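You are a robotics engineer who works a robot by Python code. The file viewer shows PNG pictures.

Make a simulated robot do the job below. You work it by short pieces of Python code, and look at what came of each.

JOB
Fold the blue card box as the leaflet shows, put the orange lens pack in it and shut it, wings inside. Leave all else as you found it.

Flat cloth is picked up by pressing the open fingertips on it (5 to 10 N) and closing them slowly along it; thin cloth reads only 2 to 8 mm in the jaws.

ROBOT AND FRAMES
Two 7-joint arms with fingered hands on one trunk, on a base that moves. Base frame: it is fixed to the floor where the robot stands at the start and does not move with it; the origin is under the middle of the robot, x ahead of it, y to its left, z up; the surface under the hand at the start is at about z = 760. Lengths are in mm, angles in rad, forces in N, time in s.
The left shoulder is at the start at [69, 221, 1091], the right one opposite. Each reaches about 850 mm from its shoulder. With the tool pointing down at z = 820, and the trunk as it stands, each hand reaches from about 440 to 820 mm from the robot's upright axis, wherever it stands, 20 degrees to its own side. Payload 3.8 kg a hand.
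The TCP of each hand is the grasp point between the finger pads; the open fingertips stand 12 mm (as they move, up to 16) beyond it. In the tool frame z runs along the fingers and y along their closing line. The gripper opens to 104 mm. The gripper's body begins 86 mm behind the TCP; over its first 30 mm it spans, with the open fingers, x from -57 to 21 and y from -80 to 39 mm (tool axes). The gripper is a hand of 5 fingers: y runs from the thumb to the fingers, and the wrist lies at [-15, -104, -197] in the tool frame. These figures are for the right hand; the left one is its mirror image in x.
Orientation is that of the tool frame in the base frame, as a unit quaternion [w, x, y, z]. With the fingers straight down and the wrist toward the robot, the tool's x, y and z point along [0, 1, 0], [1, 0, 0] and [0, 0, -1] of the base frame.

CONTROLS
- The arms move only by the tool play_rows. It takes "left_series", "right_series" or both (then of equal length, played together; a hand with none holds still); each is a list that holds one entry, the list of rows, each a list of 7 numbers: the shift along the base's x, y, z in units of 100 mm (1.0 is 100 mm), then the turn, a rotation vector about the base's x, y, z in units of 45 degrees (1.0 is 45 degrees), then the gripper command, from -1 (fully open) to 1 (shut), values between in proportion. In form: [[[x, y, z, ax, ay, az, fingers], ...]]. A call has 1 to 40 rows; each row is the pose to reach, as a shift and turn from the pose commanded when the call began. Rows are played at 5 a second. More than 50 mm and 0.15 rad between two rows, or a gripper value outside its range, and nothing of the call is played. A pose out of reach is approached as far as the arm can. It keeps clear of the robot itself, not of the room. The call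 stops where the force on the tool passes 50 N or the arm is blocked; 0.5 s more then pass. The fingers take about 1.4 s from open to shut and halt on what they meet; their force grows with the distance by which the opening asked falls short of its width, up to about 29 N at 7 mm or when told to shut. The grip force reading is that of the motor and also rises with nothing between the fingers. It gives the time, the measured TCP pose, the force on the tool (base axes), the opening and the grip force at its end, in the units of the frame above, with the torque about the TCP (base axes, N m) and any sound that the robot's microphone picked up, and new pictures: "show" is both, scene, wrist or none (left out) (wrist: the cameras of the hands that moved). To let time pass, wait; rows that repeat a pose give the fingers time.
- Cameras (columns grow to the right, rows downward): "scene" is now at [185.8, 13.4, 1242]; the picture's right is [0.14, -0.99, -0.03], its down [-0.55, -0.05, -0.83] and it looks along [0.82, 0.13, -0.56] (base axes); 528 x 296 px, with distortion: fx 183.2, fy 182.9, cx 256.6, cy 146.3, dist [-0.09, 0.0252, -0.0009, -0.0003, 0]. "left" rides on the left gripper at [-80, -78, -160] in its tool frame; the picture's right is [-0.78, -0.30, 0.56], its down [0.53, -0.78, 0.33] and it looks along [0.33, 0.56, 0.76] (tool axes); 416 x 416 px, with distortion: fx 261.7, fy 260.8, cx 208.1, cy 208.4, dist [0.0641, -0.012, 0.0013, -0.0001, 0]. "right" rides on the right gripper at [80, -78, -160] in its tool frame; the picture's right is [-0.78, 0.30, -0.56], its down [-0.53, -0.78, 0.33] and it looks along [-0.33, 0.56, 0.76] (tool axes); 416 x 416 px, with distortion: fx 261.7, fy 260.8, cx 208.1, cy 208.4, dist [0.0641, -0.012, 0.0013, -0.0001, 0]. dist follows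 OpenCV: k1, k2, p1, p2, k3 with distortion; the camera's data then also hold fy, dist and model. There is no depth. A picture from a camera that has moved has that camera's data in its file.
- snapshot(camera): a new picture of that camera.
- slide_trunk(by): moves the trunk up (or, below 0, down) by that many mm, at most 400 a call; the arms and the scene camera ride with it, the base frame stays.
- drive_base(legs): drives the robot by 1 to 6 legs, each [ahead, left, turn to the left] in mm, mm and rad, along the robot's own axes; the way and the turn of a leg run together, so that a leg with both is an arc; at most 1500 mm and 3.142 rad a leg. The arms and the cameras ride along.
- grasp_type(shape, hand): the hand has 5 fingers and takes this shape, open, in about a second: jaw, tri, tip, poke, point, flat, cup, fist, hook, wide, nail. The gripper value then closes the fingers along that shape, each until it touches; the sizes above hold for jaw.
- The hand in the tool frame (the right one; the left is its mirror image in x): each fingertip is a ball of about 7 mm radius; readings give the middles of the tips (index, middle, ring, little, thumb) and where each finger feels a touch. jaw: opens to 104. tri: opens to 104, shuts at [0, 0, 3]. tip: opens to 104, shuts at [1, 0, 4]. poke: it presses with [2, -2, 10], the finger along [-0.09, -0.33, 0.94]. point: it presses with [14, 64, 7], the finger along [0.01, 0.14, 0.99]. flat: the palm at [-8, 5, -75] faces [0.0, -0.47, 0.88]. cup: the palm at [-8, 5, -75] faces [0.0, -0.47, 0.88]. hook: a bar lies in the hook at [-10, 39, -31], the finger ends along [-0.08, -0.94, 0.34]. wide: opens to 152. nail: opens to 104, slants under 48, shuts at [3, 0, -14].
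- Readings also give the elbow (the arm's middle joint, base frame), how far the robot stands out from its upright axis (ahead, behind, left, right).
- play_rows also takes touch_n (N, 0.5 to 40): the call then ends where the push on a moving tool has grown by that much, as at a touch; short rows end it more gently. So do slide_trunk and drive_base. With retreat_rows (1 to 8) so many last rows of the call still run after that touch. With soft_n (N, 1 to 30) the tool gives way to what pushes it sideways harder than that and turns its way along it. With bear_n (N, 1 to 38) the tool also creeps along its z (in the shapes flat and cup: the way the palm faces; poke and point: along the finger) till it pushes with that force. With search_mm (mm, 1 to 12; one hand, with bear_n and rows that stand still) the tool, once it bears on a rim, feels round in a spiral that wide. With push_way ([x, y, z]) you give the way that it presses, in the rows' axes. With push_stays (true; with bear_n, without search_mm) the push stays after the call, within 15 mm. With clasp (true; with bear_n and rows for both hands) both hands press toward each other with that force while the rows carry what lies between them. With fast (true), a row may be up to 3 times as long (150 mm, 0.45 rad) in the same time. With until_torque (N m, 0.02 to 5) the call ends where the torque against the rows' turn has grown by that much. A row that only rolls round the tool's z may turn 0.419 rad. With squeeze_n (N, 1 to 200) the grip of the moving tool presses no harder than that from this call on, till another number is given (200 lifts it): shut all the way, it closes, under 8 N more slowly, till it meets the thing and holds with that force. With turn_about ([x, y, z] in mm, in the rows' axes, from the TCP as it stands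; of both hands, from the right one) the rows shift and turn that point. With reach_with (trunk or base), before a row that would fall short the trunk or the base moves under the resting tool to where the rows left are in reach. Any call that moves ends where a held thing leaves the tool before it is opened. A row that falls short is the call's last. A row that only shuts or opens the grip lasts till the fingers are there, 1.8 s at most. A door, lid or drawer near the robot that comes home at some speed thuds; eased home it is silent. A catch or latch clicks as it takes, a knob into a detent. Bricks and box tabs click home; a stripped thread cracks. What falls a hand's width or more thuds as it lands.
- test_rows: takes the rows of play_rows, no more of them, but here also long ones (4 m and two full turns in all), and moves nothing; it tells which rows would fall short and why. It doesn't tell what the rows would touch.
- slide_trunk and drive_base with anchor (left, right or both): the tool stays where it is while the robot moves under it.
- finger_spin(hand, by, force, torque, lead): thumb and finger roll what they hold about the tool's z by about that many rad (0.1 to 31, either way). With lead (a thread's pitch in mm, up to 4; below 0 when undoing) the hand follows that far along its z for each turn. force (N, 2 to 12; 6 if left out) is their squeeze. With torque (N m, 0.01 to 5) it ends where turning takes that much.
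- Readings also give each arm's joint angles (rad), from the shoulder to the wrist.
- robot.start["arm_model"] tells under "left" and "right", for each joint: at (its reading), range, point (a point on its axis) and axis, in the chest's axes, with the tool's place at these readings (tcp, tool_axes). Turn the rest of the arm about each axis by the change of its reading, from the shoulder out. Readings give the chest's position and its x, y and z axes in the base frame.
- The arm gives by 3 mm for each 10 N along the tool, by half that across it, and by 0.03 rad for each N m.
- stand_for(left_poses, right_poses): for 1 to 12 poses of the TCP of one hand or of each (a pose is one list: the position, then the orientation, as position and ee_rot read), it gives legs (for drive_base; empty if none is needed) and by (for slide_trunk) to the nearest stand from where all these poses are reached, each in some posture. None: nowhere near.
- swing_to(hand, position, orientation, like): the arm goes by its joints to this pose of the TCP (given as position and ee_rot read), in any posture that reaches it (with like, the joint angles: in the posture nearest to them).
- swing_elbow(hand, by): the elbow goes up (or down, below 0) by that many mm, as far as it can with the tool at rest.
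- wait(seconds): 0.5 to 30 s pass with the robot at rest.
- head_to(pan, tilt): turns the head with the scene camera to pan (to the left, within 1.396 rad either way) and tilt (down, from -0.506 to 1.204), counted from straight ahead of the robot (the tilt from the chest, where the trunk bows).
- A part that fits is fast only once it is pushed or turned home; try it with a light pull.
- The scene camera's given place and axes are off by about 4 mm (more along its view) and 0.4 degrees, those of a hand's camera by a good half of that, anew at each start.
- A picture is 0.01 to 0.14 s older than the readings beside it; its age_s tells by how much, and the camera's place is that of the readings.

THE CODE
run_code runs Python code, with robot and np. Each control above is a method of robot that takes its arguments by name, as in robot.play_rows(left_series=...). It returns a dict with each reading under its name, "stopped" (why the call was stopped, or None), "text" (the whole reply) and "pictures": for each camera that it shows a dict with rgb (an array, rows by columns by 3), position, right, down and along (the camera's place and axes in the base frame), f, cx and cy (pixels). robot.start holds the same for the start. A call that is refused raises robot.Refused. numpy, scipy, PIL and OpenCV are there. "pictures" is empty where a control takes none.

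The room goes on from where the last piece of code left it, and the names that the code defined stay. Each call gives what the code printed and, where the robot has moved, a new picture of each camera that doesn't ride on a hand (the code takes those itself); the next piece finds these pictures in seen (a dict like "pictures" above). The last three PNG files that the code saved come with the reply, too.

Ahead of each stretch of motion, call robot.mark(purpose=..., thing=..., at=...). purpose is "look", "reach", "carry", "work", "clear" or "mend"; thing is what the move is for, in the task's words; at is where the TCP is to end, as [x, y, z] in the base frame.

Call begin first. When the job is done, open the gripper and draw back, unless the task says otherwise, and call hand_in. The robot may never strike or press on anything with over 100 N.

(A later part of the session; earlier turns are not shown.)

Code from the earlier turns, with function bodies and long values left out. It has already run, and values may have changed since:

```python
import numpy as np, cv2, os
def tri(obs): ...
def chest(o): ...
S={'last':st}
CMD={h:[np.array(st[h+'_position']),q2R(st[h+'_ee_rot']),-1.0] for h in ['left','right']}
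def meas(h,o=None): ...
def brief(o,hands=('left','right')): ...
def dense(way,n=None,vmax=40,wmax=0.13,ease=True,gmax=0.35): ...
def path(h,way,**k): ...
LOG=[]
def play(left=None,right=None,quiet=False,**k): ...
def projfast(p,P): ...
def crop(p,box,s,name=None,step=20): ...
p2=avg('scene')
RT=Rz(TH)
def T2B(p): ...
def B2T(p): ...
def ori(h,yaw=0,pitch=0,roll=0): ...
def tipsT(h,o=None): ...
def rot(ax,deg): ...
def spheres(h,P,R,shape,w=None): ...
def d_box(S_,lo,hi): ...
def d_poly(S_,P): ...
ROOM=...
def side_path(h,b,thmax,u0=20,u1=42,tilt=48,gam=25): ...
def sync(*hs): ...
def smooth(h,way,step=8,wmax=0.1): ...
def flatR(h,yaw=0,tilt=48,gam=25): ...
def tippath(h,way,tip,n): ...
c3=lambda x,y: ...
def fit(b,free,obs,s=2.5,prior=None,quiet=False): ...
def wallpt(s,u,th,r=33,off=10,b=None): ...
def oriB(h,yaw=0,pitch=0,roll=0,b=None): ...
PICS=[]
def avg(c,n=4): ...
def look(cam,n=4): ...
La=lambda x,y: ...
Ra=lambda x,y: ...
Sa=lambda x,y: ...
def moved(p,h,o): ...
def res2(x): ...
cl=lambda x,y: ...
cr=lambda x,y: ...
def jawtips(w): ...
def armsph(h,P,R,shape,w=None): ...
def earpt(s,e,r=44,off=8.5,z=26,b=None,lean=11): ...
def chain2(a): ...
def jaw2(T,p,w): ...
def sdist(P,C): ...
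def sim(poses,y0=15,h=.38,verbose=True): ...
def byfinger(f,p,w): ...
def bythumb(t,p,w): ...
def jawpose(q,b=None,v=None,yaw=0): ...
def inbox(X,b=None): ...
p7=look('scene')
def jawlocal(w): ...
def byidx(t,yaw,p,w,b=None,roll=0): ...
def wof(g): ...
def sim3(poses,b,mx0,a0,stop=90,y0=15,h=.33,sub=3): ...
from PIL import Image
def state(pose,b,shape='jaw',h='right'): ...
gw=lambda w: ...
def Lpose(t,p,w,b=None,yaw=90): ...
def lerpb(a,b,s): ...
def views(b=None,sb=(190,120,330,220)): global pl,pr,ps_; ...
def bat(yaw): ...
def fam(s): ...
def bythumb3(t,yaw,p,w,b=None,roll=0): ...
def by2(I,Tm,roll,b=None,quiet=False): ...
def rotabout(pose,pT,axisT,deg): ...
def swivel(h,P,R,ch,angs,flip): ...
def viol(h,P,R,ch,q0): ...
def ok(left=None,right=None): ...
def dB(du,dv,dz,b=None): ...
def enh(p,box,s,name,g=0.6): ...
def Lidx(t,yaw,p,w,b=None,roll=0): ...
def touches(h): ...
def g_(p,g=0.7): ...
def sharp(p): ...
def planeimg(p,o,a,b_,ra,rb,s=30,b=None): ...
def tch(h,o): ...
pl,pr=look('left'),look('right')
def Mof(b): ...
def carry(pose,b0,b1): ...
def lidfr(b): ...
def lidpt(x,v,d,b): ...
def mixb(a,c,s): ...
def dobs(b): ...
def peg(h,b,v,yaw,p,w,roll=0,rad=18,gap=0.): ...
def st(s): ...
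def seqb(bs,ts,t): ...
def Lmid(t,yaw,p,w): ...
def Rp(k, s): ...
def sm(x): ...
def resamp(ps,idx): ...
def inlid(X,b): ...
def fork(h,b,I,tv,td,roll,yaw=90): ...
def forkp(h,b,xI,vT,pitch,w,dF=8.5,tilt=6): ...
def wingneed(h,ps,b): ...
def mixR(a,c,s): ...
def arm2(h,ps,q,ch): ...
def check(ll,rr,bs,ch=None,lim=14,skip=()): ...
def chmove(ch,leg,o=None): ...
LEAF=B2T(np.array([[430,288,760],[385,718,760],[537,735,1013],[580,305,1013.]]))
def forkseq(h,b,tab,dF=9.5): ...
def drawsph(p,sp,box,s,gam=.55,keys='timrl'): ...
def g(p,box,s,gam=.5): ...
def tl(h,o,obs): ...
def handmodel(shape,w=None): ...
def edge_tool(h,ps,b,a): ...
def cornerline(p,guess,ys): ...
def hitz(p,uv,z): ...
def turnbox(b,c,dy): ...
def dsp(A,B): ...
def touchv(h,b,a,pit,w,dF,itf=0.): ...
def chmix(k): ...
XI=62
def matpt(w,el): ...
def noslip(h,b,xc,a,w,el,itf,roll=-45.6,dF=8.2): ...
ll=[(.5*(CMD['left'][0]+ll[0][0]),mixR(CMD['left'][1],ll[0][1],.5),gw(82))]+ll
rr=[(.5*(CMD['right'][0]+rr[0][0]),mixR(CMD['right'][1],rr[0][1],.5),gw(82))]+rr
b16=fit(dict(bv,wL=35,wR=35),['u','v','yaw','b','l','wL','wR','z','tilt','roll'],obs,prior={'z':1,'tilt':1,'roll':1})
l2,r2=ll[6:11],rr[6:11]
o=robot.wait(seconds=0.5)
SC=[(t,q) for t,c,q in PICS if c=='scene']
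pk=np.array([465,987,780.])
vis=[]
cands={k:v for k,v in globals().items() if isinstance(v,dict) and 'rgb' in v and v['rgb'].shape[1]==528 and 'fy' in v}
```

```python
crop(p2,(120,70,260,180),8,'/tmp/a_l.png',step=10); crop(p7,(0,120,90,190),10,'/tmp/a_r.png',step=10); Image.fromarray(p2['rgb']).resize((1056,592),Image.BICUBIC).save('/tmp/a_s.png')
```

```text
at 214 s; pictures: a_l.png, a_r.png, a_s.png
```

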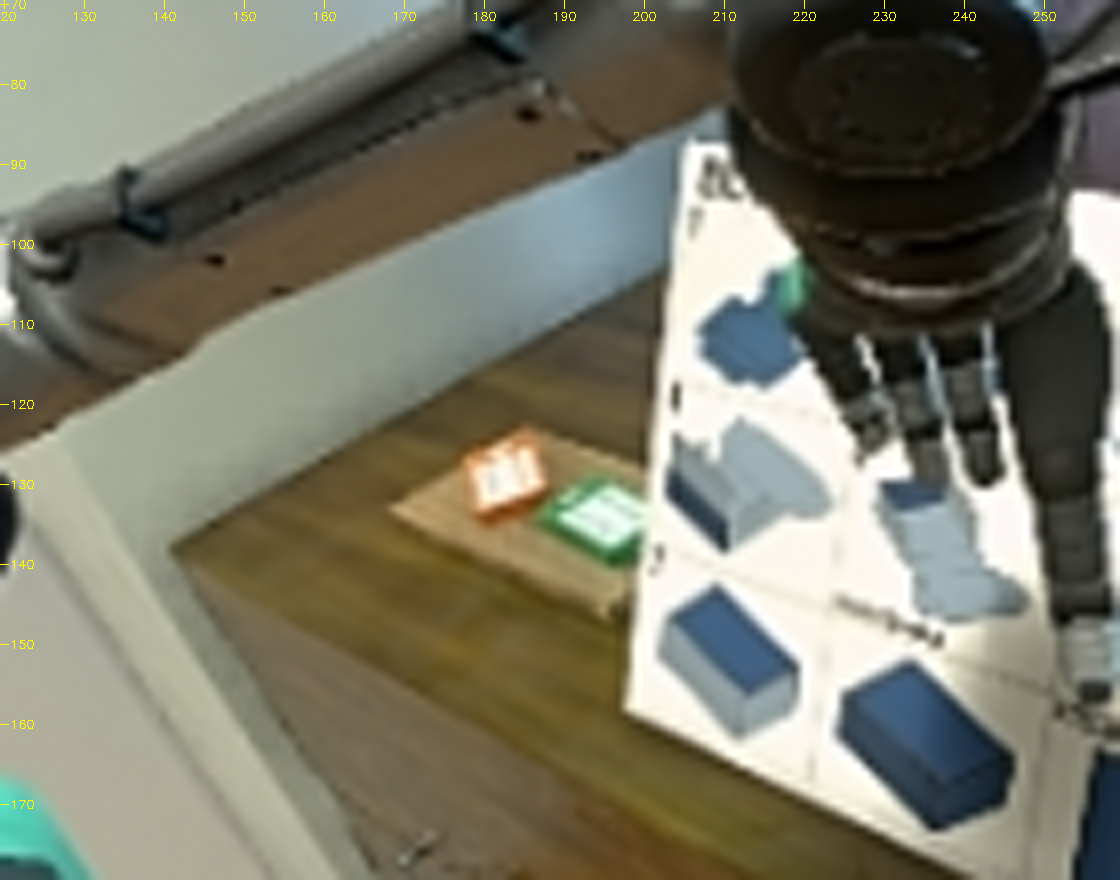

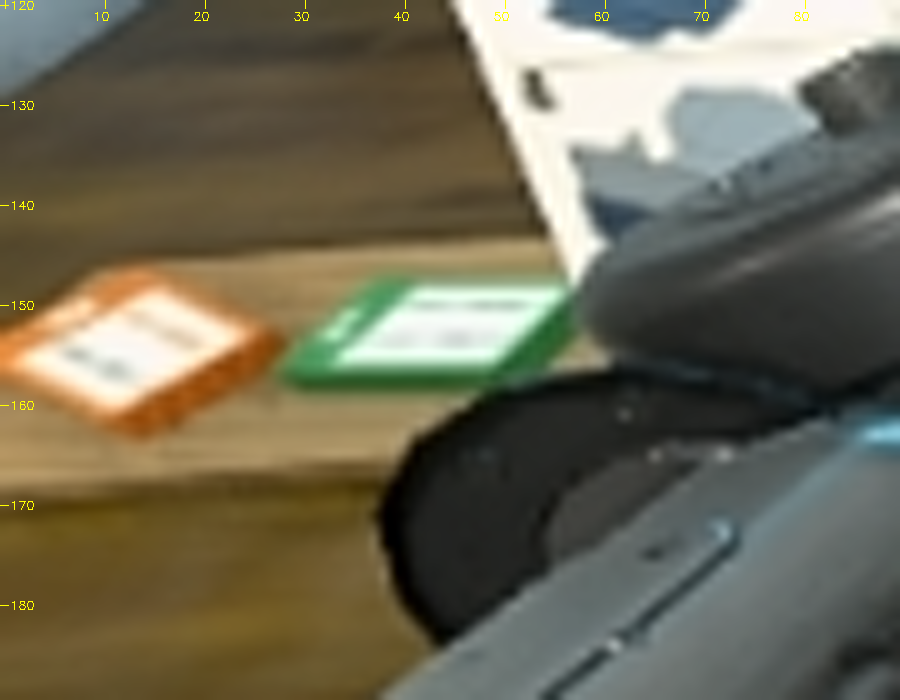

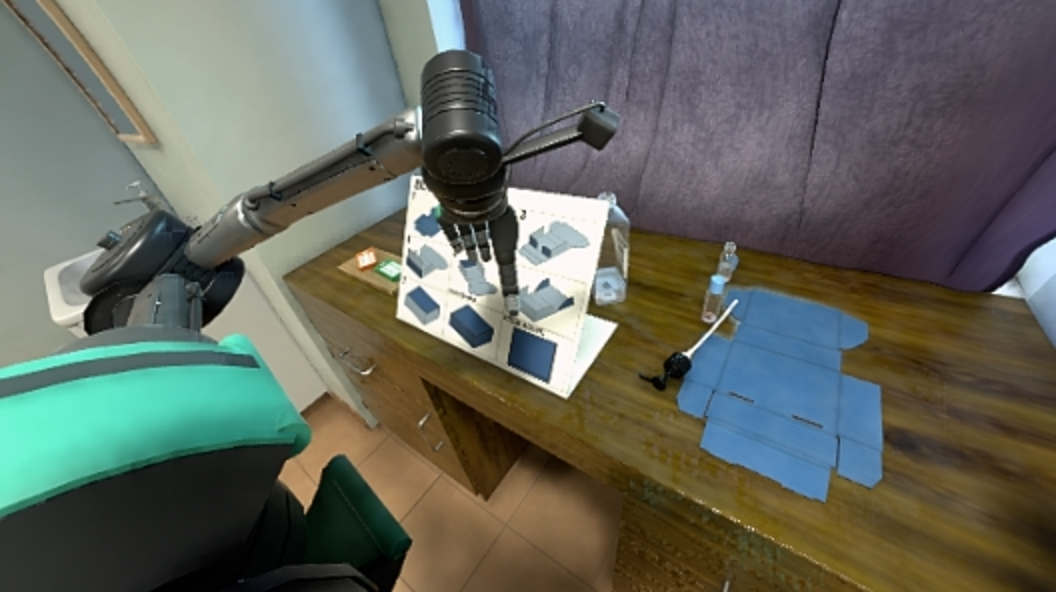

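```python
for a,c in(((13.5,146),(185.3,122.7)),((25.3,152.2),(187.6,129.5)),((11,161),(179.6,133.3))):
    X,r=tri([(p7,np.array(a,float)),(p2,np.array(c,float))]); print(X.round(),r)
for z in(785,795):
    Q=np.array([hitz(p7,a,z) for a in((13.5,146),(25.3,152.2),(11,161))]); print(z,Q.round().tolist(),np.linalg.norm(np.diff(Q,axis=0),axis=1).round(),np.degrees(np.arctan2(*np.diff(Q,axis=0)[:,1::-1].T)).round())
    Q=np.array([hitz(p2,a,z) for a in((185.3,122.7),(187.6,129.5),(179.6,133.3),(177.2,126.7))]); print(z,Q.round().tolist(),np.linalg.norm(np.diff(Q,axis=0),axis=1).round(),np.degrees(np.arctan2(*np.diff(Q,axis=0)[:,1::-1].T)).round())
print('table left corner',hitz(p2,(141,138),760).round(),'wall foot',hitz(p2,(187,213),0).round(),hitz(p2,(163,197),0).round(),hitz(p2,(148,207),0).round(),'cupboard foot',hitz(p2,(243,250),0).round())
print('green',[hitz(p7,a,790).round().tolist() for a in((27.5,156.3),(37.5,147.2),(57,148),(49,156.3))],'board',[hitz(p2,a,772).round().tolist() for a in((168.3,133),(185.5,122.5),(196,146))])
```

```text
[487. 975. 804.] [array([-0., -0.]), array([0., 0.])]
[467. 926. 789.] [array([0.2, 0.2]), array([-0. , -0.2])]
[426. 945. 783.] [array([0.6, 0.3]), array([-0.1, -0.4])]
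785 [[505.0, 1012.0, 785.0], [470.0, 934.0, 785.0], [426.0, 946.0, 785.0]] [86. 46.] [-113.  165.]
785 [[502.0, 1015.0, 785.0], [468.0, 931.0, 785.0], [423.0, 937.0, 785.0], [451.0, 1019.0, 785.0]] [91. 46. 87.] [-111.  172.   71.]
795 [[495.0, 993.0, 795.0], [462.0, 916.0, 795.0], [418.0, 927.0, 795.0]] [84. 45.] [-113.  165.]
795 [[494.0, 994.0, 795.0], [461.0, 912.0, 795.0], [417.0, 918.0, 795.0], [445.0, 998.0, 795.0]] [89. 45. 85.] [-111.  172.   71.]
table left corner [ 279. 1167.  760.] wall foot [ 268. 1184.    0.] [ 207. 1528.    0.] [  61. 1537.    0.] cupboard foot [363. 609.   0.]
green [[445.0, 897.0, 790.0], [493.0, 899.0, 790.0], [488.0, 813.0, 790.0], [445.0, 811.0, 790.0]] board [[395.0, 1030.0, 772.0], [513.0, 1044.0, 772.0], [418.0, 774.0, 772.0]]
at 214 s; pictures: none, as the robot has not moved
```

```python
br=dict(b16,wL=55,wR=55,z=0,tilt=0,roll=0,b=28.5,l=10); d_=rot([0,0,1],br['yaw'])@[0,-2,0]; br['u']+=d_[0]; br['v']+=d_[1]
TL=45.6-38.5
def rel(h,xi):
    global XI; XI=xi
    return [forkp(h,br,xi,vT,p,w,dF=dF,tilt=TL) for vT,p,w,dF in((93,-8,28,12),(104,-5,40,13),(114,-2,50,17),(117,0,54,34),(117,0,54,58))]
lA,rA=rel('left',75),rel('right',71)
trL=(np.array([470,190,955.]),ori('left',27,0,0),gw(70)); trR=(np.array([490,-115,935.]),ori('right',62,0,0),gw(70))
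midL=(T2B(np.array([150,135,165.])),mixR(lA[-1][1],trL[1],.35),gw(60)); midR=(T2B(np.array([205,-55,160.])),mixR(rA[-1][1],trR[1],.3),gw(60))
ll=lA+dense([lA[-1],midL,trL],n=12,vmax=30,wmax=.135); rr=rA+dense([rA[-1],midR,trR],n=12,vmax=30,wmax=.135)
qs=check(ll,rr,[dict(br,wL=a,wR=a) for a in [72,55,50]+[45]*14],lim=20); okk=ok(ll,rr)
for j in(6,10,13,16):
    sp=armsph('left',ll[j][0],ll[j][1],'jaw',70); print(j,{k:round(d_poly(v,LEAF)) for k,v in sp.items()})
# during the drive
for k in(0,.25,.5,.75,1):
    sh=RT.inv().apply(np.array([-87,290,0])*k); r_=[]
    for h,p in(('left',trL),('right',trR)):
        sp=armsph(h,p[0],p[1],'jaw',70); r_.append(min((round(d_poly(np.c_[v[:,:3]+sh,v[:,3]],LEAF)),k_) for k_,v in sp.items()))
    print(k,r_)
```

```text
0  | l [215. 108.  91.] st10 0.05 e0 t-wL:3.9 i-l:4.0 m-l:6.1 | r [269. -23.  89.] st3 0.04 e0 t-wR:3.9 i-l:4.0 m-l:6.1 | LR 15 m-m
1  | l [213. 113.  92.] st5 0.05 e0 t-wL:3.5 i-l:5.0 m-l:7.1 | r [270. -28.  89.] st5 0.05 e0 t-wR:3.5 i-l:5.0 m-l:7.1 fore-wall:17.5 | LR 25 m-m
2  | l [209. 117.  94.] st6 0.05 e0 i-l:9.0 t-wL:9.9 | r [271. -33.  92.] st6 0.05 e0 i-l:9.0 t-wR:9.9 fore-wall:14.0 | LR 36 m-m
3  | l [200. 114. 107.] st16 0.03 e0  | r [262. -38. 104.] st16 0.03 e0 fore-wall:11.2 | LR 39 m-m
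4  | l [186. 108. 125.] st24 0.00 e0  | r [249. -44. 123.] st24 0.00 e0 fore-wall:13.2 | LR 39 m-m
5  | l [182. 111. 130.] st7 0.04 e0  | r [243. -45. 128.] st7 0.05 e0 fore-wall:11.7 
6  | l [174. 117. 139.] st14 0.08 e0  | r [231. -48. 138.] st16 0.10 e0 fore-wall:9.5 
7  | l [164. 124. 150.] st16 0.10 e0  | r [217. -52. 149.] st19 0.11 e0 fore-wall:8.2 
8  | l [154. 132. 160.] st16 0.10 e0  | r [203. -56. 160.] st18 0.11 e0 fore-wall:6.8 
9  | l [145. 139. 168.] st14 0.10 e0  | r [185. -65. 162.] st20 0.11 e0 fore-wall:5.3 
10  | l [135. 146. 172.] st12 0.10 e0  | r [167. -75. 164.] st20 0.11 e0 fore-wall:4.7 
11  | l [126. 153. 176.] st12 0.10 e0  | r [149. -84. 166.] st20 0.11 e0 fore-wall:4.7 
12  | l [116. 160. 181.] st12 0.10 e0  | r [131. -93. 168.] st20 0.11 e0 fore-wall:3.6 
13  | l [107. 167. 185.] st12 0.10 e0  | r [ 113. -102.  170.] st20 0.11 e0 fore-wall:3.2 
14  | l [ 97. 173. 190.] st12 0.10 e0  | r [  95. -112.  172.] st20 0.11 e0 fore-wall:3.2 
15  | l [ 89. 179. 193.] st11 0.08 e0  | r [  80. -120.  174.] st17 0.10 e0 fore-wall:3.2 
16  | l [ 86. 182. 195.] st5 0.04 e0  | r [  73. -123.  175.] st8 0.05 e0 fore-wall:2.7 
every row is in reach
6 {'palm': 149, 'wrist': 152, 'cam': 200, 'i': 196, 'm': 193, 'r': 183, 'l': 170, 't': 120, 'fore': 166}
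10 {'palm': 128, 'wrist': 159, 'cam': 219, 'i': 164, 'm': 153, 'r': 144, 'l': 132, 't': 106, 'fore': 196}
13 {'palm': 107, 'wrist': 161, 'cam': 225, 'i': 140, 'm': 126, 'r': 112, 'l': 102, 't': 114, 'fore': 211}
16 {'palm': 99, 'wrist': 166, 'cam': 229, 'i': 126, 'm': 109, 'r': 94, 'l': 81, 't': 127, 'fore': 219}
0 [(81, 'l'), (358, 'i')]
0.25 [(37, 'l'), (289, 'i')]
0.5 [(49, 'r'), (221, 'm')]
0.75 [(61, 'r'), (161, 'm')]
1 [(73, 'r'), (112, 'r')]
at 214 s; pictures: scene
```

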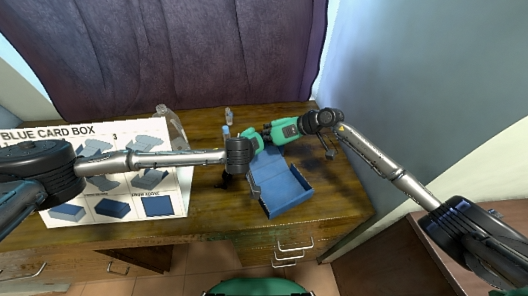

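```python
rA=[forkp('right',br,71,vT,p,w,dF=dF,tilt=TL) for vT,p,w,dF in((93,-8,28,12),(104,-6,40,13),(113,-5,50,17),(115,-6,54,34),(113,-9,54,58))]
trR=(np.array([500,-55,940.]),ori('right',40,0,0),gw(70)); trL=(np.array([462,195,955.]),ori('left',27,0,0),gw(70))
midR=(T2B(np.array([205,-30,162.])),mixR(rA[-1][1],trR[1],.4),gw(60))
ll=lA+dense([lA[-1],midL,trL],n=13,vmax=30,wmax=.135); rr=rA+dense([rA[-1],midR,trR],n=13,vmax=30,wmax=.135)
qs=check(ll,rr,[dict(br,wL=a,wR=a) for a in [72,55,50]+[45]*15],lim=30,skip=('l',)); okk=ok(ll,rr); print(qs)
for k in(0,.25,.5,.75,1):
    sh=RT.inv().apply(np.array([-87,290,0])*k); r_=[]
    for h,p in(('left',trL),('right',trR)):
        sp=armsph(h,p[0],p[1],'jaw',70); r_.append(min((round(d_poly(np.c_[v[:,:3]+sh,v[:,3]],LEAF)),k_) for k_,v in sp.items()))
    print(k,r_)
sp,q,e=arm2('right',CMD['right'],np.array(S['last']['right_joint angles']),chest(S['last'])); print('now',d_box(sp['fore'],*ROOM['wall']))
```

```text
0  | l [215. 108.  91.] st10 0.05 e0 t-wL:3.9 | r [269. -23.  89.] st3 0.04 e0 t-wR:3.9 fore-wall:20.8 | LR 15 m-m
1  | l [213. 113.  92.] st5 0.05 e0 t-wL:3.5 | r [270. -28.  90.] st5 0.03 e0 t-wR:3.2 fore-wall:18.0 | LR 25 m-m
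2  | l [209. 117.  94.] st6 0.05 e0 t-wL:9.9 | r [269. -33.  93.] st6 0.02 e0 t-wR:8.2 fore-wall:15.9 | LR 33 m-m
3  | l [200. 114. 107.] st16 0.03 e0 t-wL:10.8 | r [259. -37. 107.] st18 0.02 e0 t-wR:13.5 fore-wall:16.9 | LR 34 m-m
4  | l [186. 108. 125.] st24 0.00 e0  | r [244. -42. 127.] st26 0.05 e0 fore-wall:20.6 | LR 31 m-m
5  | l [183. 111. 129.] st6 0.04 e0  | r [240. -41. 130.] st5 0.05 e0 fore-wall:21.8 | LR 33 m-m
6  | l [175. 116. 138.] st13 0.08 e0  | r [233. -39. 136.] st10 0.11 e0 fore-wall:24.6 | LR 37 m-m
7  | l [166. 123. 148.] st15 0.09 e0  | r [225. -36. 144.] st12 0.12 e0 fore-wall:28.2 
8  | l [157. 130. 157.] st15 0.09 e0  | r [216. -33. 152.] st12 0.12 e0  
9  | l [148. 137. 166.] st14 0.09 e0  | r [208. -31. 159.] st12 0.12 e0  
10  | l [138. 144. 170.] st13 0.09 e0  | r [194. -33. 164.] st15 0.12 e0  
11  | l [129. 151. 174.] st13 0.09 e0  | r [177. -38. 166.] st18 0.12 e0  
12  | l [119. 158. 178.] st13 0.09 e0  | r [161. -43. 169.] st18 0.12 e0  
13  | l [109. 165. 182.] st13 0.09 e0  | r [144. -48. 172.] st18 0.12 e0  
14  | l [100. 172. 186.] st13 0.09 e0  | r [127. -53. 174.] st18 0.12 e0  
15  | l [ 90. 179. 190.] st13 0.09 e0  | r [110. -58. 177.] st18 0.12 e0  
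16  | l [ 82. 185. 193.] st11 0.08 e1  | r [ 96. -63. 179.] st15 0.11 e0  
17  | l [ 78. 188. 195.] st5 0.04 e2  | r [ 89. -65. 180.] st7 0.05 e0  
left hand would fall short: row 17, 18 (row 17: joint 4 at its end (1 is at the shoulder); short by 5.0 mm and 0.017 rad; the last pose is in reach with the trunk moved by 50.0 mm; with reach_with the robot looks for a place from which the rows are in reach)
{'left': array([ 1.27748611,  1.18277525, -1.22945944,  2.51327   ,  0.93069531,
       -1.2933666 ,  0.98210097]), 'right': array([ 0.37965043,  0.42718504, -0.18577751,  2.28996287, -2.33837172,
        1.73035558,  3.00197   ])}
0 [(78, 'l'), (306, 'i')]
0.25 [(43, 'l'), (236, 'i')]
0.5 [(55, 'r'), (169, 'i')]
0.75 [(67, 'r'), (111, 'i')]
1 [(79, 'r'), (74, 'm')]
now 22.772980355446506
at 214 s; pictures: scene
```

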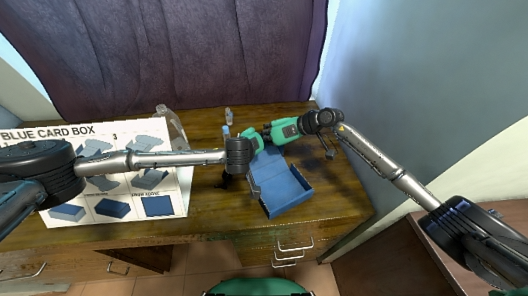

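```python
trR=(np.array([512,-30,940.]),ori('right',64,0,-8),gw(60)); trL=(np.array([472,195,940.]),ori('left',62,0,0),gw(72))
midL=(T2B(np.array([150,135,160.])),mixR(lA[-1][1],trL[1],.35),gw(62)); midR=(T2B(np.array([205,-25,160.])),mixR(rA[-1][1],trR[1],.4),gw(60))
ll=lA+dense([lA[-1],midL,trL],n=10,vmax=30,wmax=.135); rr=rA+dense([rA[-1],midR,trR],n=10,vmax=30,wmax=.135)
ws=[28,40,50,54,54,54,58,58,62,62,66,66,72,72,72]; ll=[(p[0],p[1],gw(w)) for p,w in zip(ll,ws)]; rr=[(p[0],p[1],gw(min(w,58))) for p,w in zip(rr,ws)]
qs=check(ll,rr,[dict(br,wL=a,wR=a) for a in [72,55,50]+[45]*15],lim=30,skip=('l',)); okk=ok(ll,rr); print(qs)
for k in(0,.25,.5,.75,1):
    sh=RT.inv().apply(np.array([-87,290,0])*k); r_=[]
    for h,p in(('left',trL),('right',trR)):
        sp=armsph(h,p[0],p[1],'jaw',70); r_.append(min((round(d_poly(np.c_[v[:,:3]+sh,v[:,3]],LEAF)),k_) for k_,v in sp.items()))
    print(k,r_)
```

```text
0  | l [215. 108.  91.] st10 0.05 e0 t-wL:3.9 | r [269. -23.  89.] st3 0.04 e0 t-wR:3.9 fore-wall:20.8 | LR 15 m-m
1  | l [213. 113.  92.] st5 0.05 e0 t-wL:3.5 | r [270. -28.  90.] st5 0.03 e0 t-wR:3.2 fore-wall:18.0 | LR 25 m-m
2  | l [209. 117.  94.] st6 0.05 e0 t-wL:9.9 | r [269. -33.  93.] st6 0.02 e0 t-wR:8.2 fore-wall:15.9 | LR 33 m-m
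3  | l [200. 114. 107.] st16 0.03 e0 t-wL:10.8 | r [259. -37. 107.] st18 0.02 e0 t-wR:13.5 fore-wall:16.9 | LR 34 m-m
4  | l [186. 108. 125.] st24 0.00 e0  | r [244. -42. 127.] st26 0.05 e0 fore-wall:20.6 | LR 31 m-m
5  | l [181. 111. 130.] st8 0.04 e0  | r [239. -40. 131.] st6 0.05 e0 fore-wall:22.0 | LR 33 m-m
6  | l [171. 119. 140.] st16 0.08 e0  | r [229. -36. 139.] st13 0.10 e0 fore-wall:25.0 | LR 36 m-m
7  | l [159. 128. 152.] st19 0.09 e0  | r [218. -31. 149.] st16 0.12 e0 fore-wall:27.2 
8  | l [147. 138. 161.] st18 0.09 e0  | r [207. -26. 159.] st16 0.12 e0 fore-wall:27.2 
9  | l [136. 147. 165.] st15 0.09 e0  | r [188. -28. 163.] st19 0.12 e0  
10  | l [124. 156. 168.] st15 0.09 e0  | r [168. -31. 167.] st20 0.12 e0  
11  | l [113. 166. 172.] st15 0.09 e0  | r [148. -34. 171.] st20 0.12 e0  
12  | l [102. 175. 175.] st15 0.09 e0  | r [129. -37. 175.] st20 0.12 e0  
13  | l [ 93. 183. 179.] st13 0.08 e0  | r [112. -40. 178.] st17 0.10 e0  
14  | l [ 88. 187. 180.] st6 0.04 e0  | r [104. -41. 180.] st8 0.05 e0  
every row is in reach
{'left': array([ 1.40647023,  1.26713724, -1.39163587,  2.33905689,  1.37997045,
       -0.92135006,  0.1141874 ]), 'right': array([ 0.70681756,  0.82434446, -0.58940886,  2.18808555, -1.95438633,
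        1.35617896,  2.82173637])}
0 [(92, 'palm'), (271, 'i')]
0.25 [(44, 'l'), (201, 'm')]
0.5 [(39, 'l'), (136, 'm')]
0.75 [(51, 'l'), (83, 'm')]
1 [(63, 'l'), (54, 'l')]
at 214 s; pictures: scene
```

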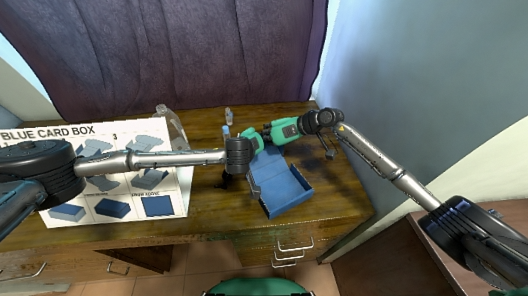

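```python
robot.mark(purpose='clear',thing='wings of the blue card box',at=ll[-1][0].round().tolist())
o=play(ll,rr); views(br,(200,110,360,240)); print(o['stands out'])
```

```text
t 217.4 stopped None {}
  left [472.3, 195.2, 941.2] [-0.001, 0.956, 0.295, 0.001] F [-0.5, 0.7, 0.8] T [0.01, -0.02, -0.02] w 68.8 g 0.1 elb [241.5, 564.3, 1140.0]
  right [512.2, -30.1, 940.2] [0.071, 0.173, 0.982, -0.013] F [-0.5, 0.0, 0.6] T [0.03, 0.02, 0.03] w 57.2 g 0.1 elb [266.2, -355.9, 1012.5]
   > left joints allow a turn about the tool's z of: [3.316, -2.443]
   > right joints allow a turn about the tool's z of: [0.524, -6.109]
   > stops so far: 1
[488.0, 378.0, 557.0, 506.0]
at 217 s; pictures: scene, a_l.png, a_r.png, a_s.png
```

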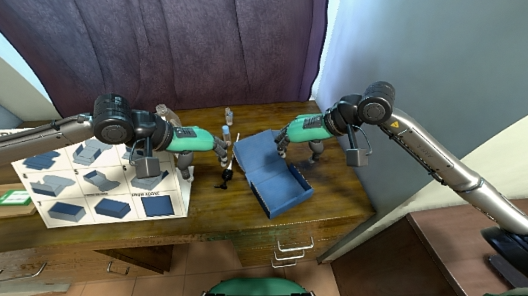

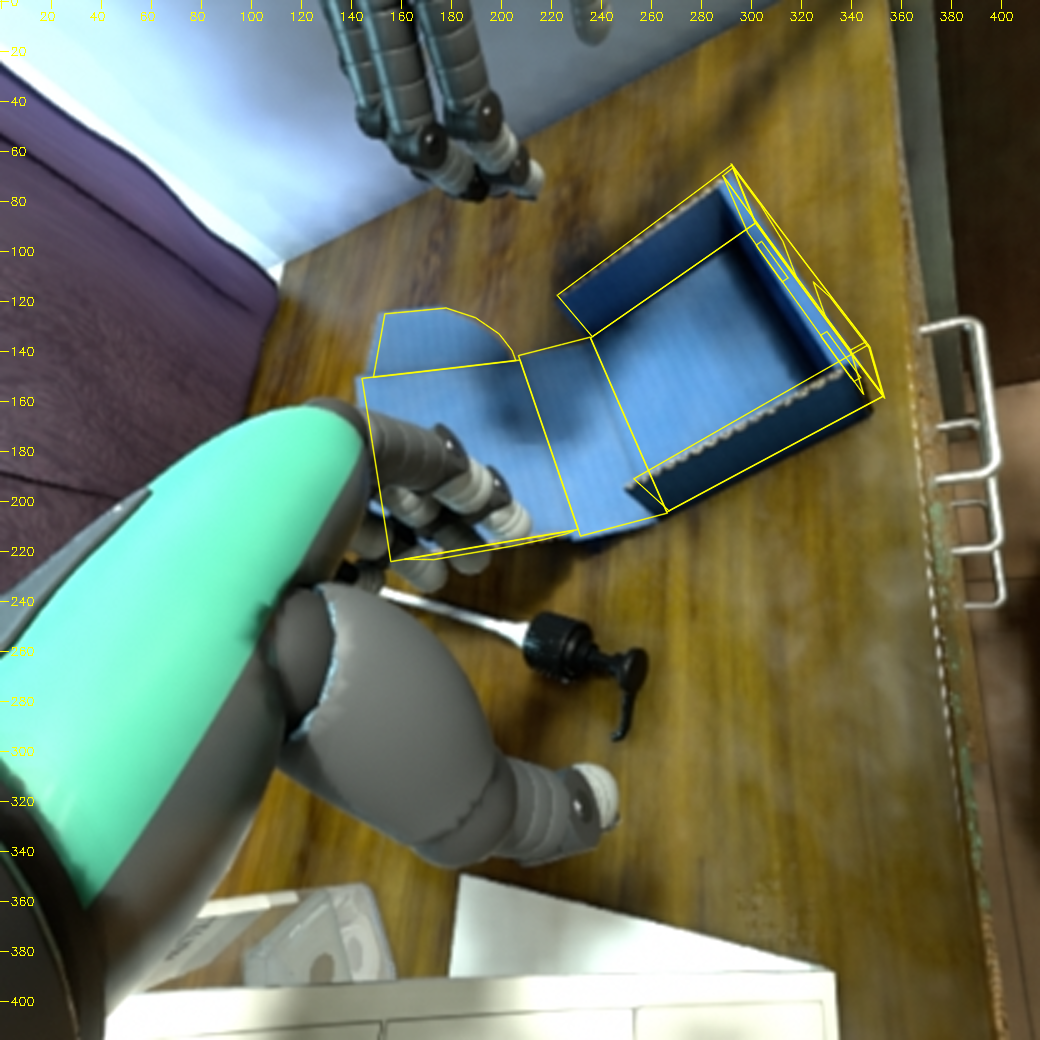

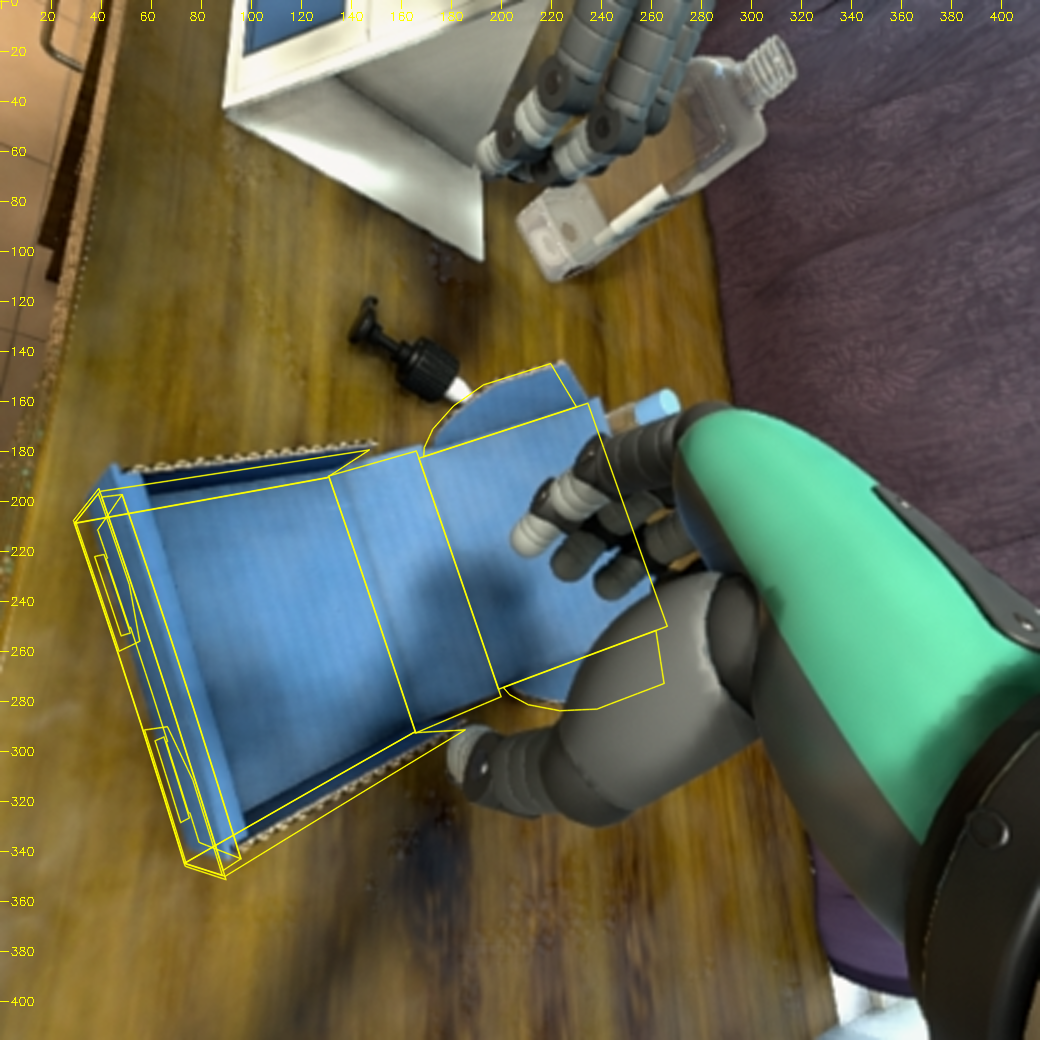

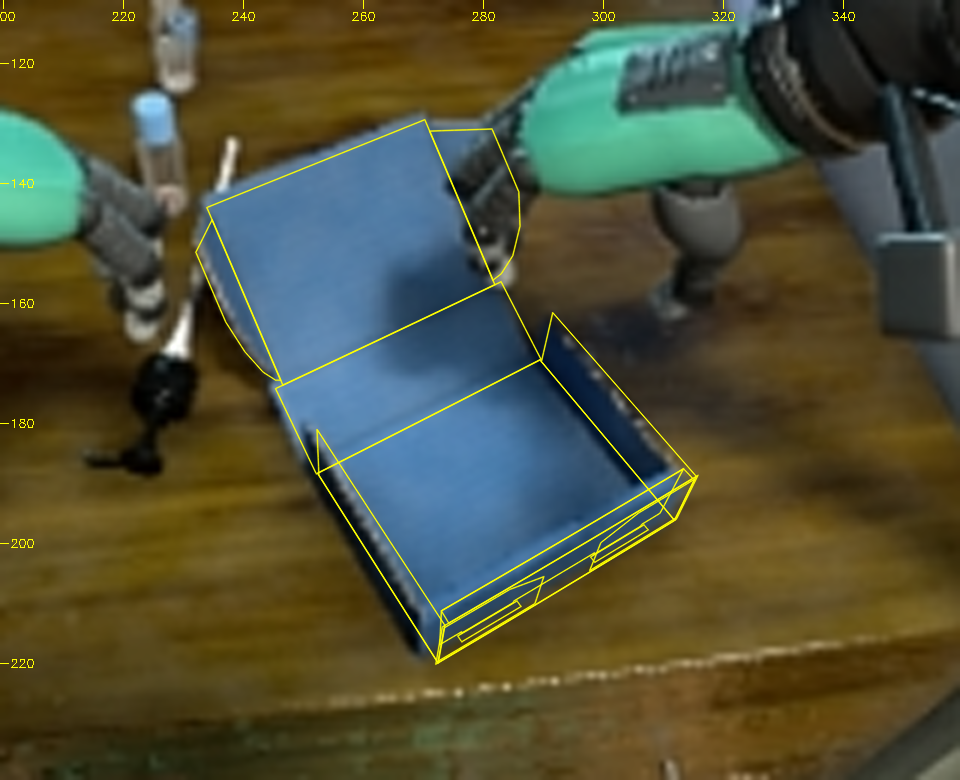

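```python
obs=[(pl,'l',3,(355,376)),(pl,'wR',2,(380,314)),(pl,'wR',3,(446,306)),(pl,'sR',2,(557,303)),(pl,'sR',1,(589,344)),(pl,'sL',2,(626,488)),(pl,'sL',1,(659,521)),(pl,'f',1,(873,413)),(pl,'f',3,(728,170)),(pl,'b',3,(515,360)),
(pr,'l',2,(600,397)),(pr,'wL',2,(562,359)),(pr,'wL',3,(490,381)),(pr,'b',2,(421,445)),(pr,'sL',2,(376,440)),(pr,'f',2,(115,465)),(pr,'f',3,(228,862)),(pr,'sR',2,(466,721)),(pr,'f',1,(87,497))]
b17=fit(br,['u','v','yaw','b','l','wL','wR'],obs)
views(b17,(200,110,360,240)); BX=dict(b17)
```

```text
{'u': 44.3, 'v': -36.1, 'yaw': 22.2, 'sL': np.float64(90.0), 'sR': np.float64(90.0), 'eL': np.float64(90.0), 'eR': np.float64(90.0), 'f': np.float64(90.0), 't': np.float64(90.0), 'i': np.float64(90.0), 'b': 32.1, 'l': 8.0, 'wL': 58.2, 'wR': 62.7, 'tilt': 0, 'z': 0, 'roll': 0} res [0.6, -0.3, 0.9, -0.8, -0.4, 0.9, -0.9, -0.3, 0.4, -0.4, -0.3, 1.1, 0.9, 0.2, 1.8, 0.7, 1.0, 1.7, 0.1, -1.0, -1.4, 0.5, -0.9, 0.3, 0.7, -0.2, 1.3, -0.4, 0.7, 0.6, -0.5, 1.9, 0.6, -1.9, 0.6, -0.4, 0.1, 2.5]
at 217 s; pictures: a_l.png, a_r.png, a_s.png
```

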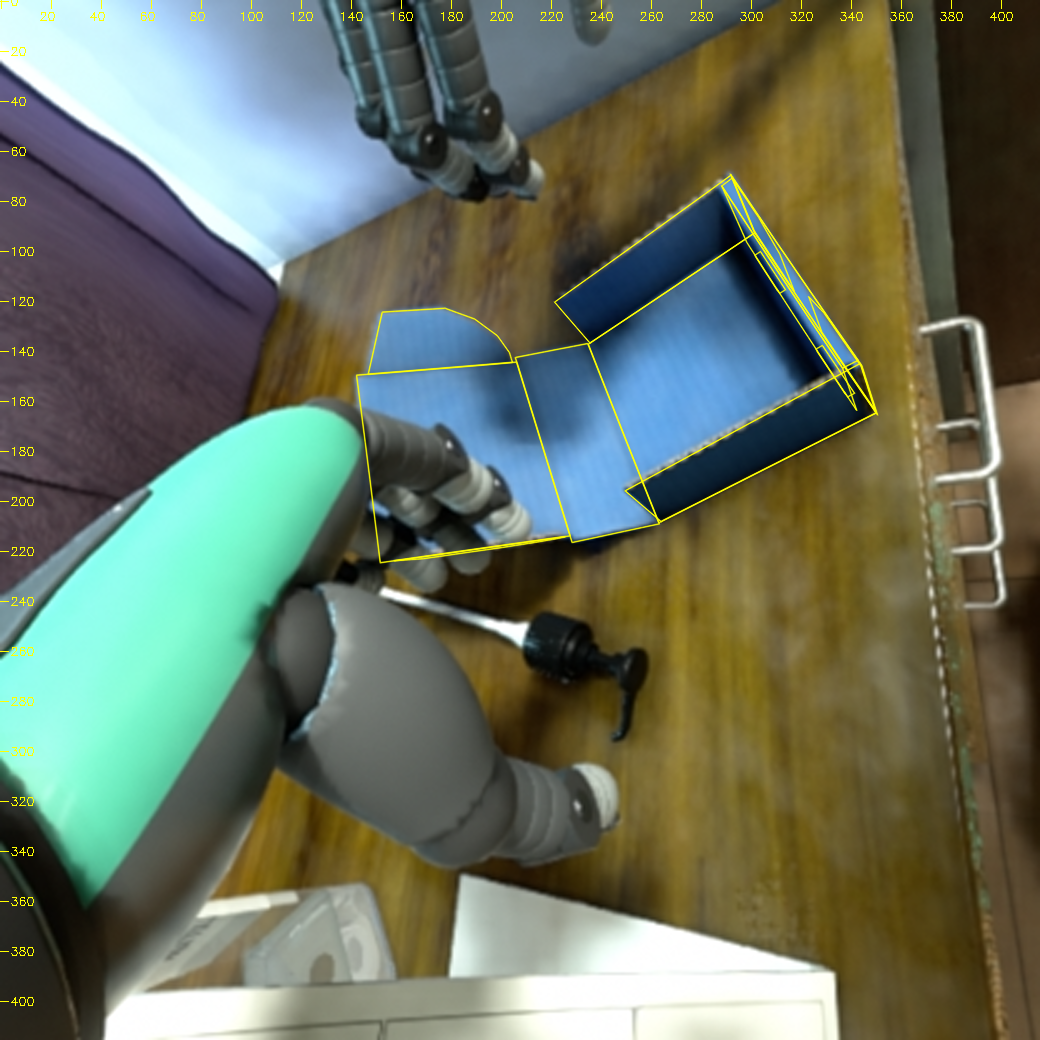

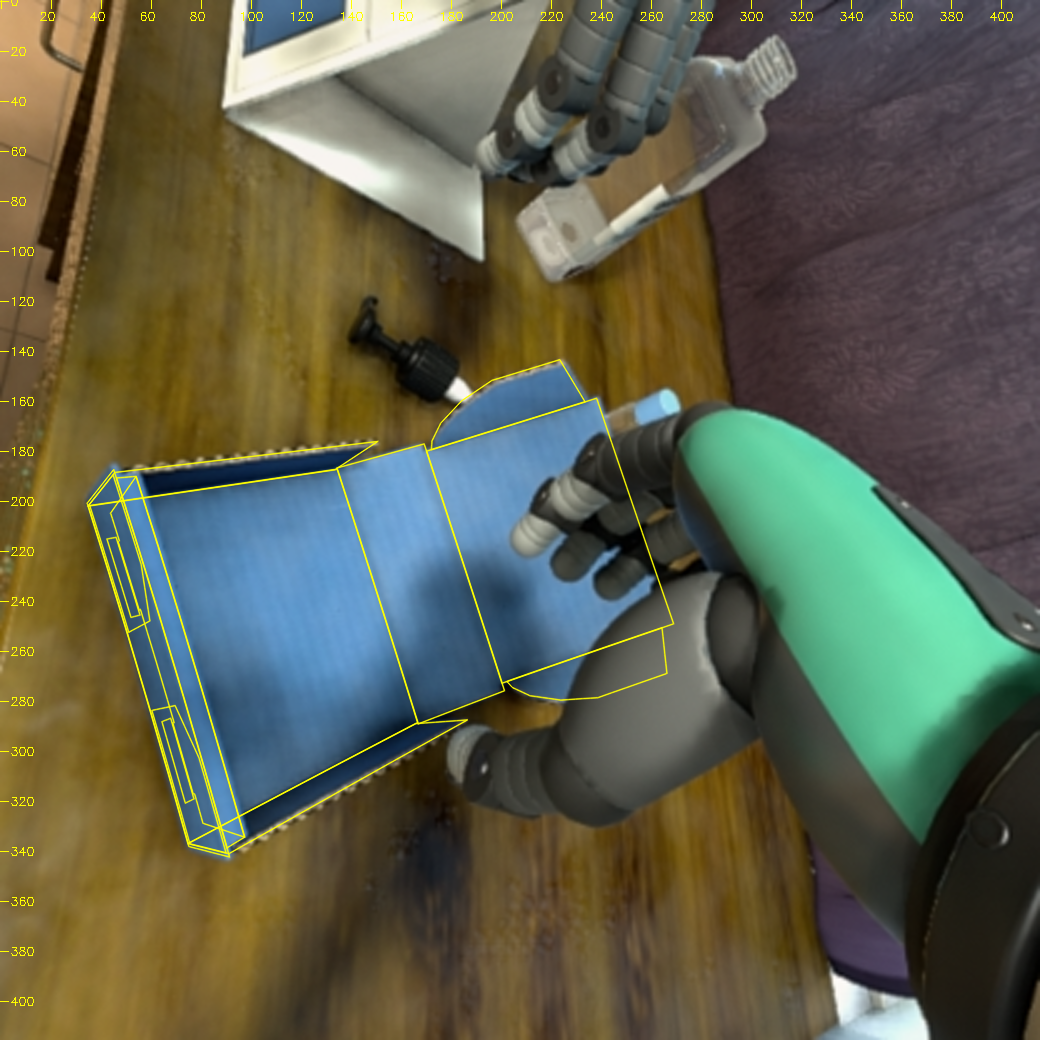

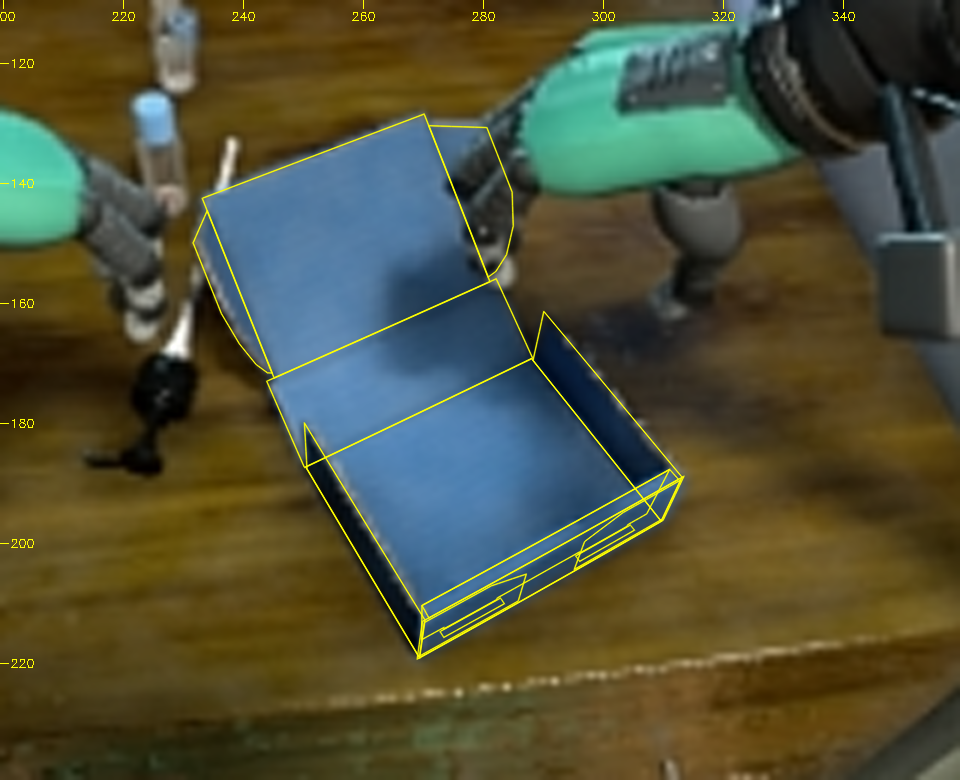

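```python
robot.mark(purpose='reach',thing='orange lens pack',at=[460,965,785])
o=robot.drive_base(legs=[[-88,298,0]]); S['last']=o; LOG.append(o); brief(o,['left','right']); sync('left','right'); print(o['robot x, y, heading'])
ps_=look('scene'); uv=projfast(ps_,np.array([[460,965,790.]]))[0]; print(uv); x0=int(max(uv[0]-45,0)); y0=int(uv[1]-35)
crop(ps_,(x0,y0,x0+110,y0+70),10,'/tmp/a_s.png',step=10); pl=look('left'); crop(pl,(0,0,416,416),2,'/tmp/a_l.png');
```

```text
t 219.8 stopped None {}
  left [384.4, 502.6, 940.3] [0.0, 0.955, 0.296, 0.0] F [0.4, 1.3, -0.2] T [-0.05, 0.01, -0.01] w 68.8 g 0.1 elb [155.2, 868.1, 1144.4]
  right [426.4, 278.7, 941.8] [0.072, 0.171, 0.982, -0.015] F [-0.1, 0.8, 0.0] T [-0.04, 0.01, 0.01] w 57.2 g 0.0 elb [182.3, -51.4, 1013.6]
   > stops so far: 1
[-0.6, 374.7, 0.004]
[ 90.08846433 174.93494463]
at 220 s; pictures: scene, a_s.png, a_l.png
```

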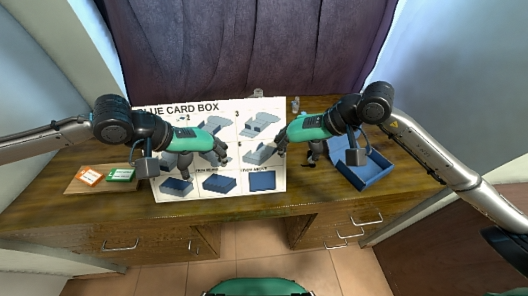

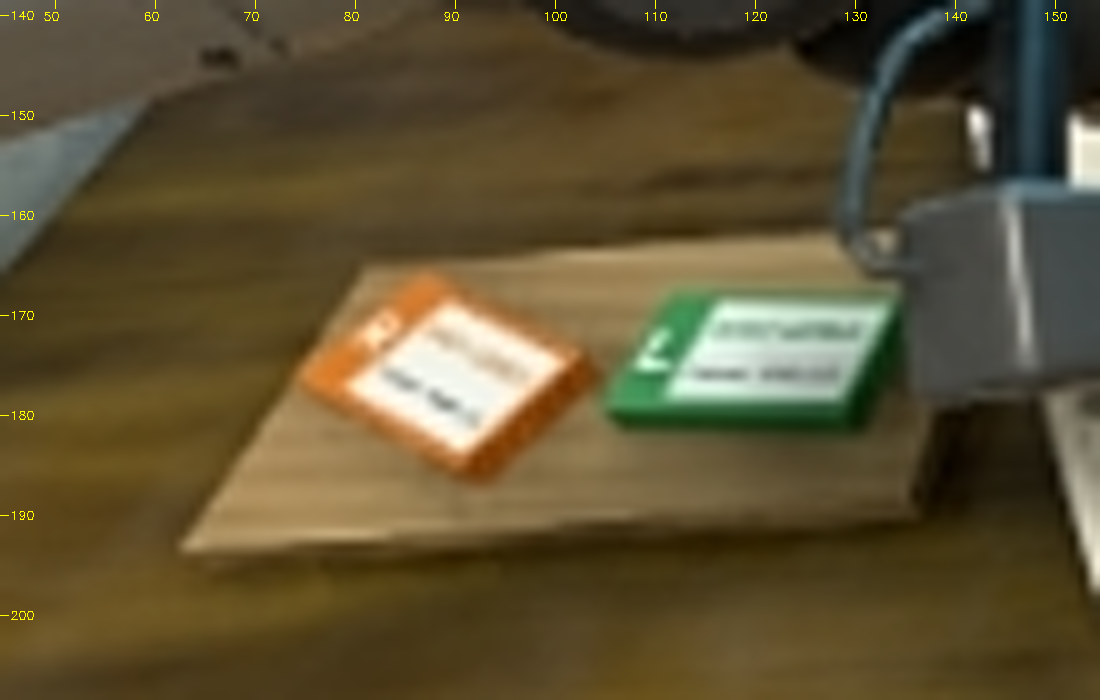

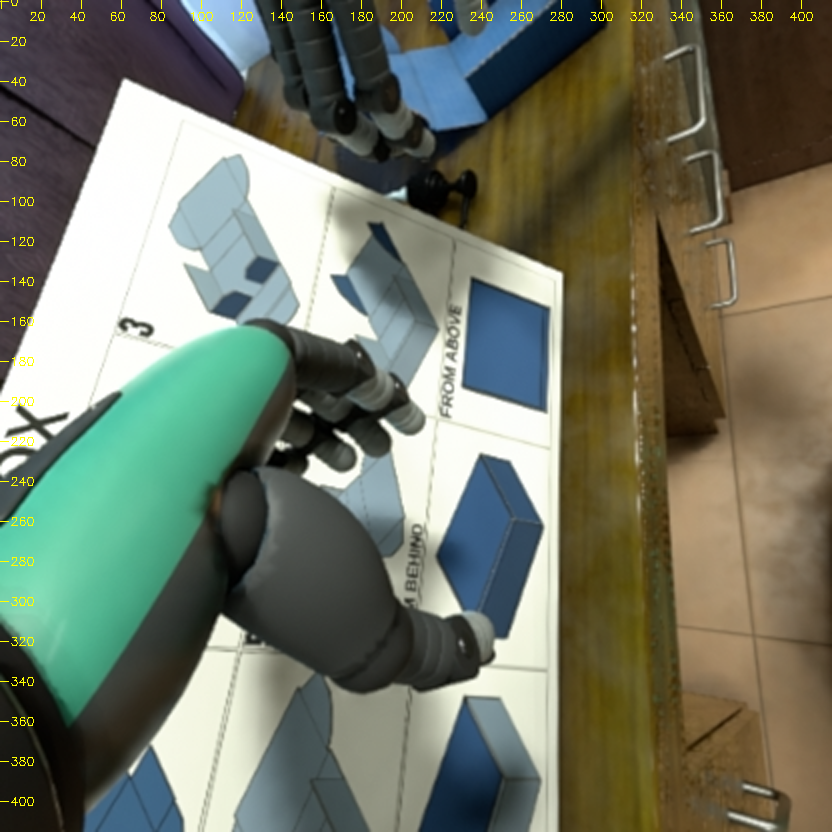

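```python
pS=ps_
top=[(87.3,165.7),(102.7,173.7),(90.7,185.3),(74.2,176)]
for a,c,e in zip(top[:3],((13.5,146),(25.3,152.2),(11,161)),((185.3,122.7),(187.6,129.5),(179.6,133.3))):
    print(tri([(pS,np.array(a,float)),(p7,np.array(c,float)),(p2,np.array(e,float))]))
for z in(785,795):
    Q=np.array([hitz(pS,a,z) for a in top]); D=np.roll(Q,-1,0)-Q; print(z,Q.mean(0).round(),np.linalg.norm(D,axis=1).round(),np.degrees(np.arctan2(D[:,1],D[:,0])).round())
print('board near edge',hitz(pS,(62.5,193.5),772).round(),hitz(pS,(136,190),772).round())
def oriW(h,yaw,p=0,roll=0): return RT.inv()*ori(h,yaw,p,roll)
pre=(np.array([452,962,868.]),oriW('left',20),gw(72))
w1=(np.array([366,640,932.]),mixR(CMD['left'][1],pre[1],.3),gw(72)); w2=(np.array([372,810,915.]),mixR(CMD['left'][1],pre[1],.68),gw(72)); w3=(np.array([420,925,890.]),mixR(CMD['left'][1],pre[1],.93),gw(72))
ll=path('left',[w1,w2,w3,pre],vmax=44)
ROOM['wallL']=((-35,1150,-700),(700,2000,1500))
ROOM['table']=((-3,-300,-700),(650,1150,0))
print(B2T(np.array([279,1167,760.])),B2T(hitz(pS,(45,166),760)),B2T(hitz(pS,(59.5,148.5),760)))
qs=check(ll,None,None,lim=60); print(qs['left']); okk=ok(ll,None)
q=np.array(S['last']['left_joint angles']); r_=[]
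for p in ll:
    sp,q,e=arm2('left',p,q,chest(S['last'])); r_.append(min((round(d_poly(v,LEAF)),k) for k,v in sp.items()))
print(r_)
```

```text
(array([495.46443675, 994.99346188, 794.65337547]), [array([0.1, 0.2]), array([-0.4,  0. ]), array([ 0.2, -0.1])])
(array([463.3167852 , 917.18984971, 793.1638671 ]), [array([-0.1,  0.2]), array([0.5, 0. ]), array([-0.1, -0.2])])
(array([424.82868983, 944.78852393, 783.0426593 ]), [array([ 0.2, -0.5]), array([0.5, 0.5]), array([-0.2, -0.2])])
785 [463. 976. 785.] [89. 50. 93. 50.] [-113.  161.   67.  -24.]
795 [457. 964. 795.] [87. 49. 91. 49.] [-113.  161.   67.  -24.]
board near edge [ 396. 1037.  772.] [416. 783. 772.]
[-3.06076435e-02  1.17391695e+03  0.00000000e+00] [ 242.31822962 1193.38386681    0.        ] [ 335.18704605 1195.26667953    0.        ]
0  | l [ 33. 519. 179.] st17 0.02 e0  
1  | l [ 32. 555. 177.] st36 0.05 e0  
2  | l [ 31. 598. 175.] st43 0.06 e0  
3  | l [ 30. 640. 172.] st43 0.06 e0  
4  | l [ 36. 682. 168.] st43 0.06 e0  
5  | l [ 42. 724. 164.] st43 0.06 e0  
6  | l [ 48. 766. 159.] st43 0.06 e0  
7  | l [ 54. 808. 155.] st43 0.06 e0  
8  | l [ 74. 845. 147.] st43 0.05 e0  
9  | l [ 94. 882. 138.] st43 0.05 e0  
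10  | l [115. 918. 130.] st43 0.05 e0  
11  | l [139. 941. 115.] st36 0.03 e0  
12  | l [150. 952. 108.] st17 0.01 e0  
[ 1.40596666  1.57554291 -1.60225522  1.29572349  2.18473159 -0.80052548
 -0.92579111]
every row is in reach
[(61, 'l'), (60, 'l'), (60, 'l'), (59, 'l'), (51, 'l'), (45, 'l'), (54, 'm'), (74, 'i'), (94, 'i'), (126, 'i'), (162, 'i'), (188, 'i'), (202, 'i')]
at 220 s; pictures: scene
```

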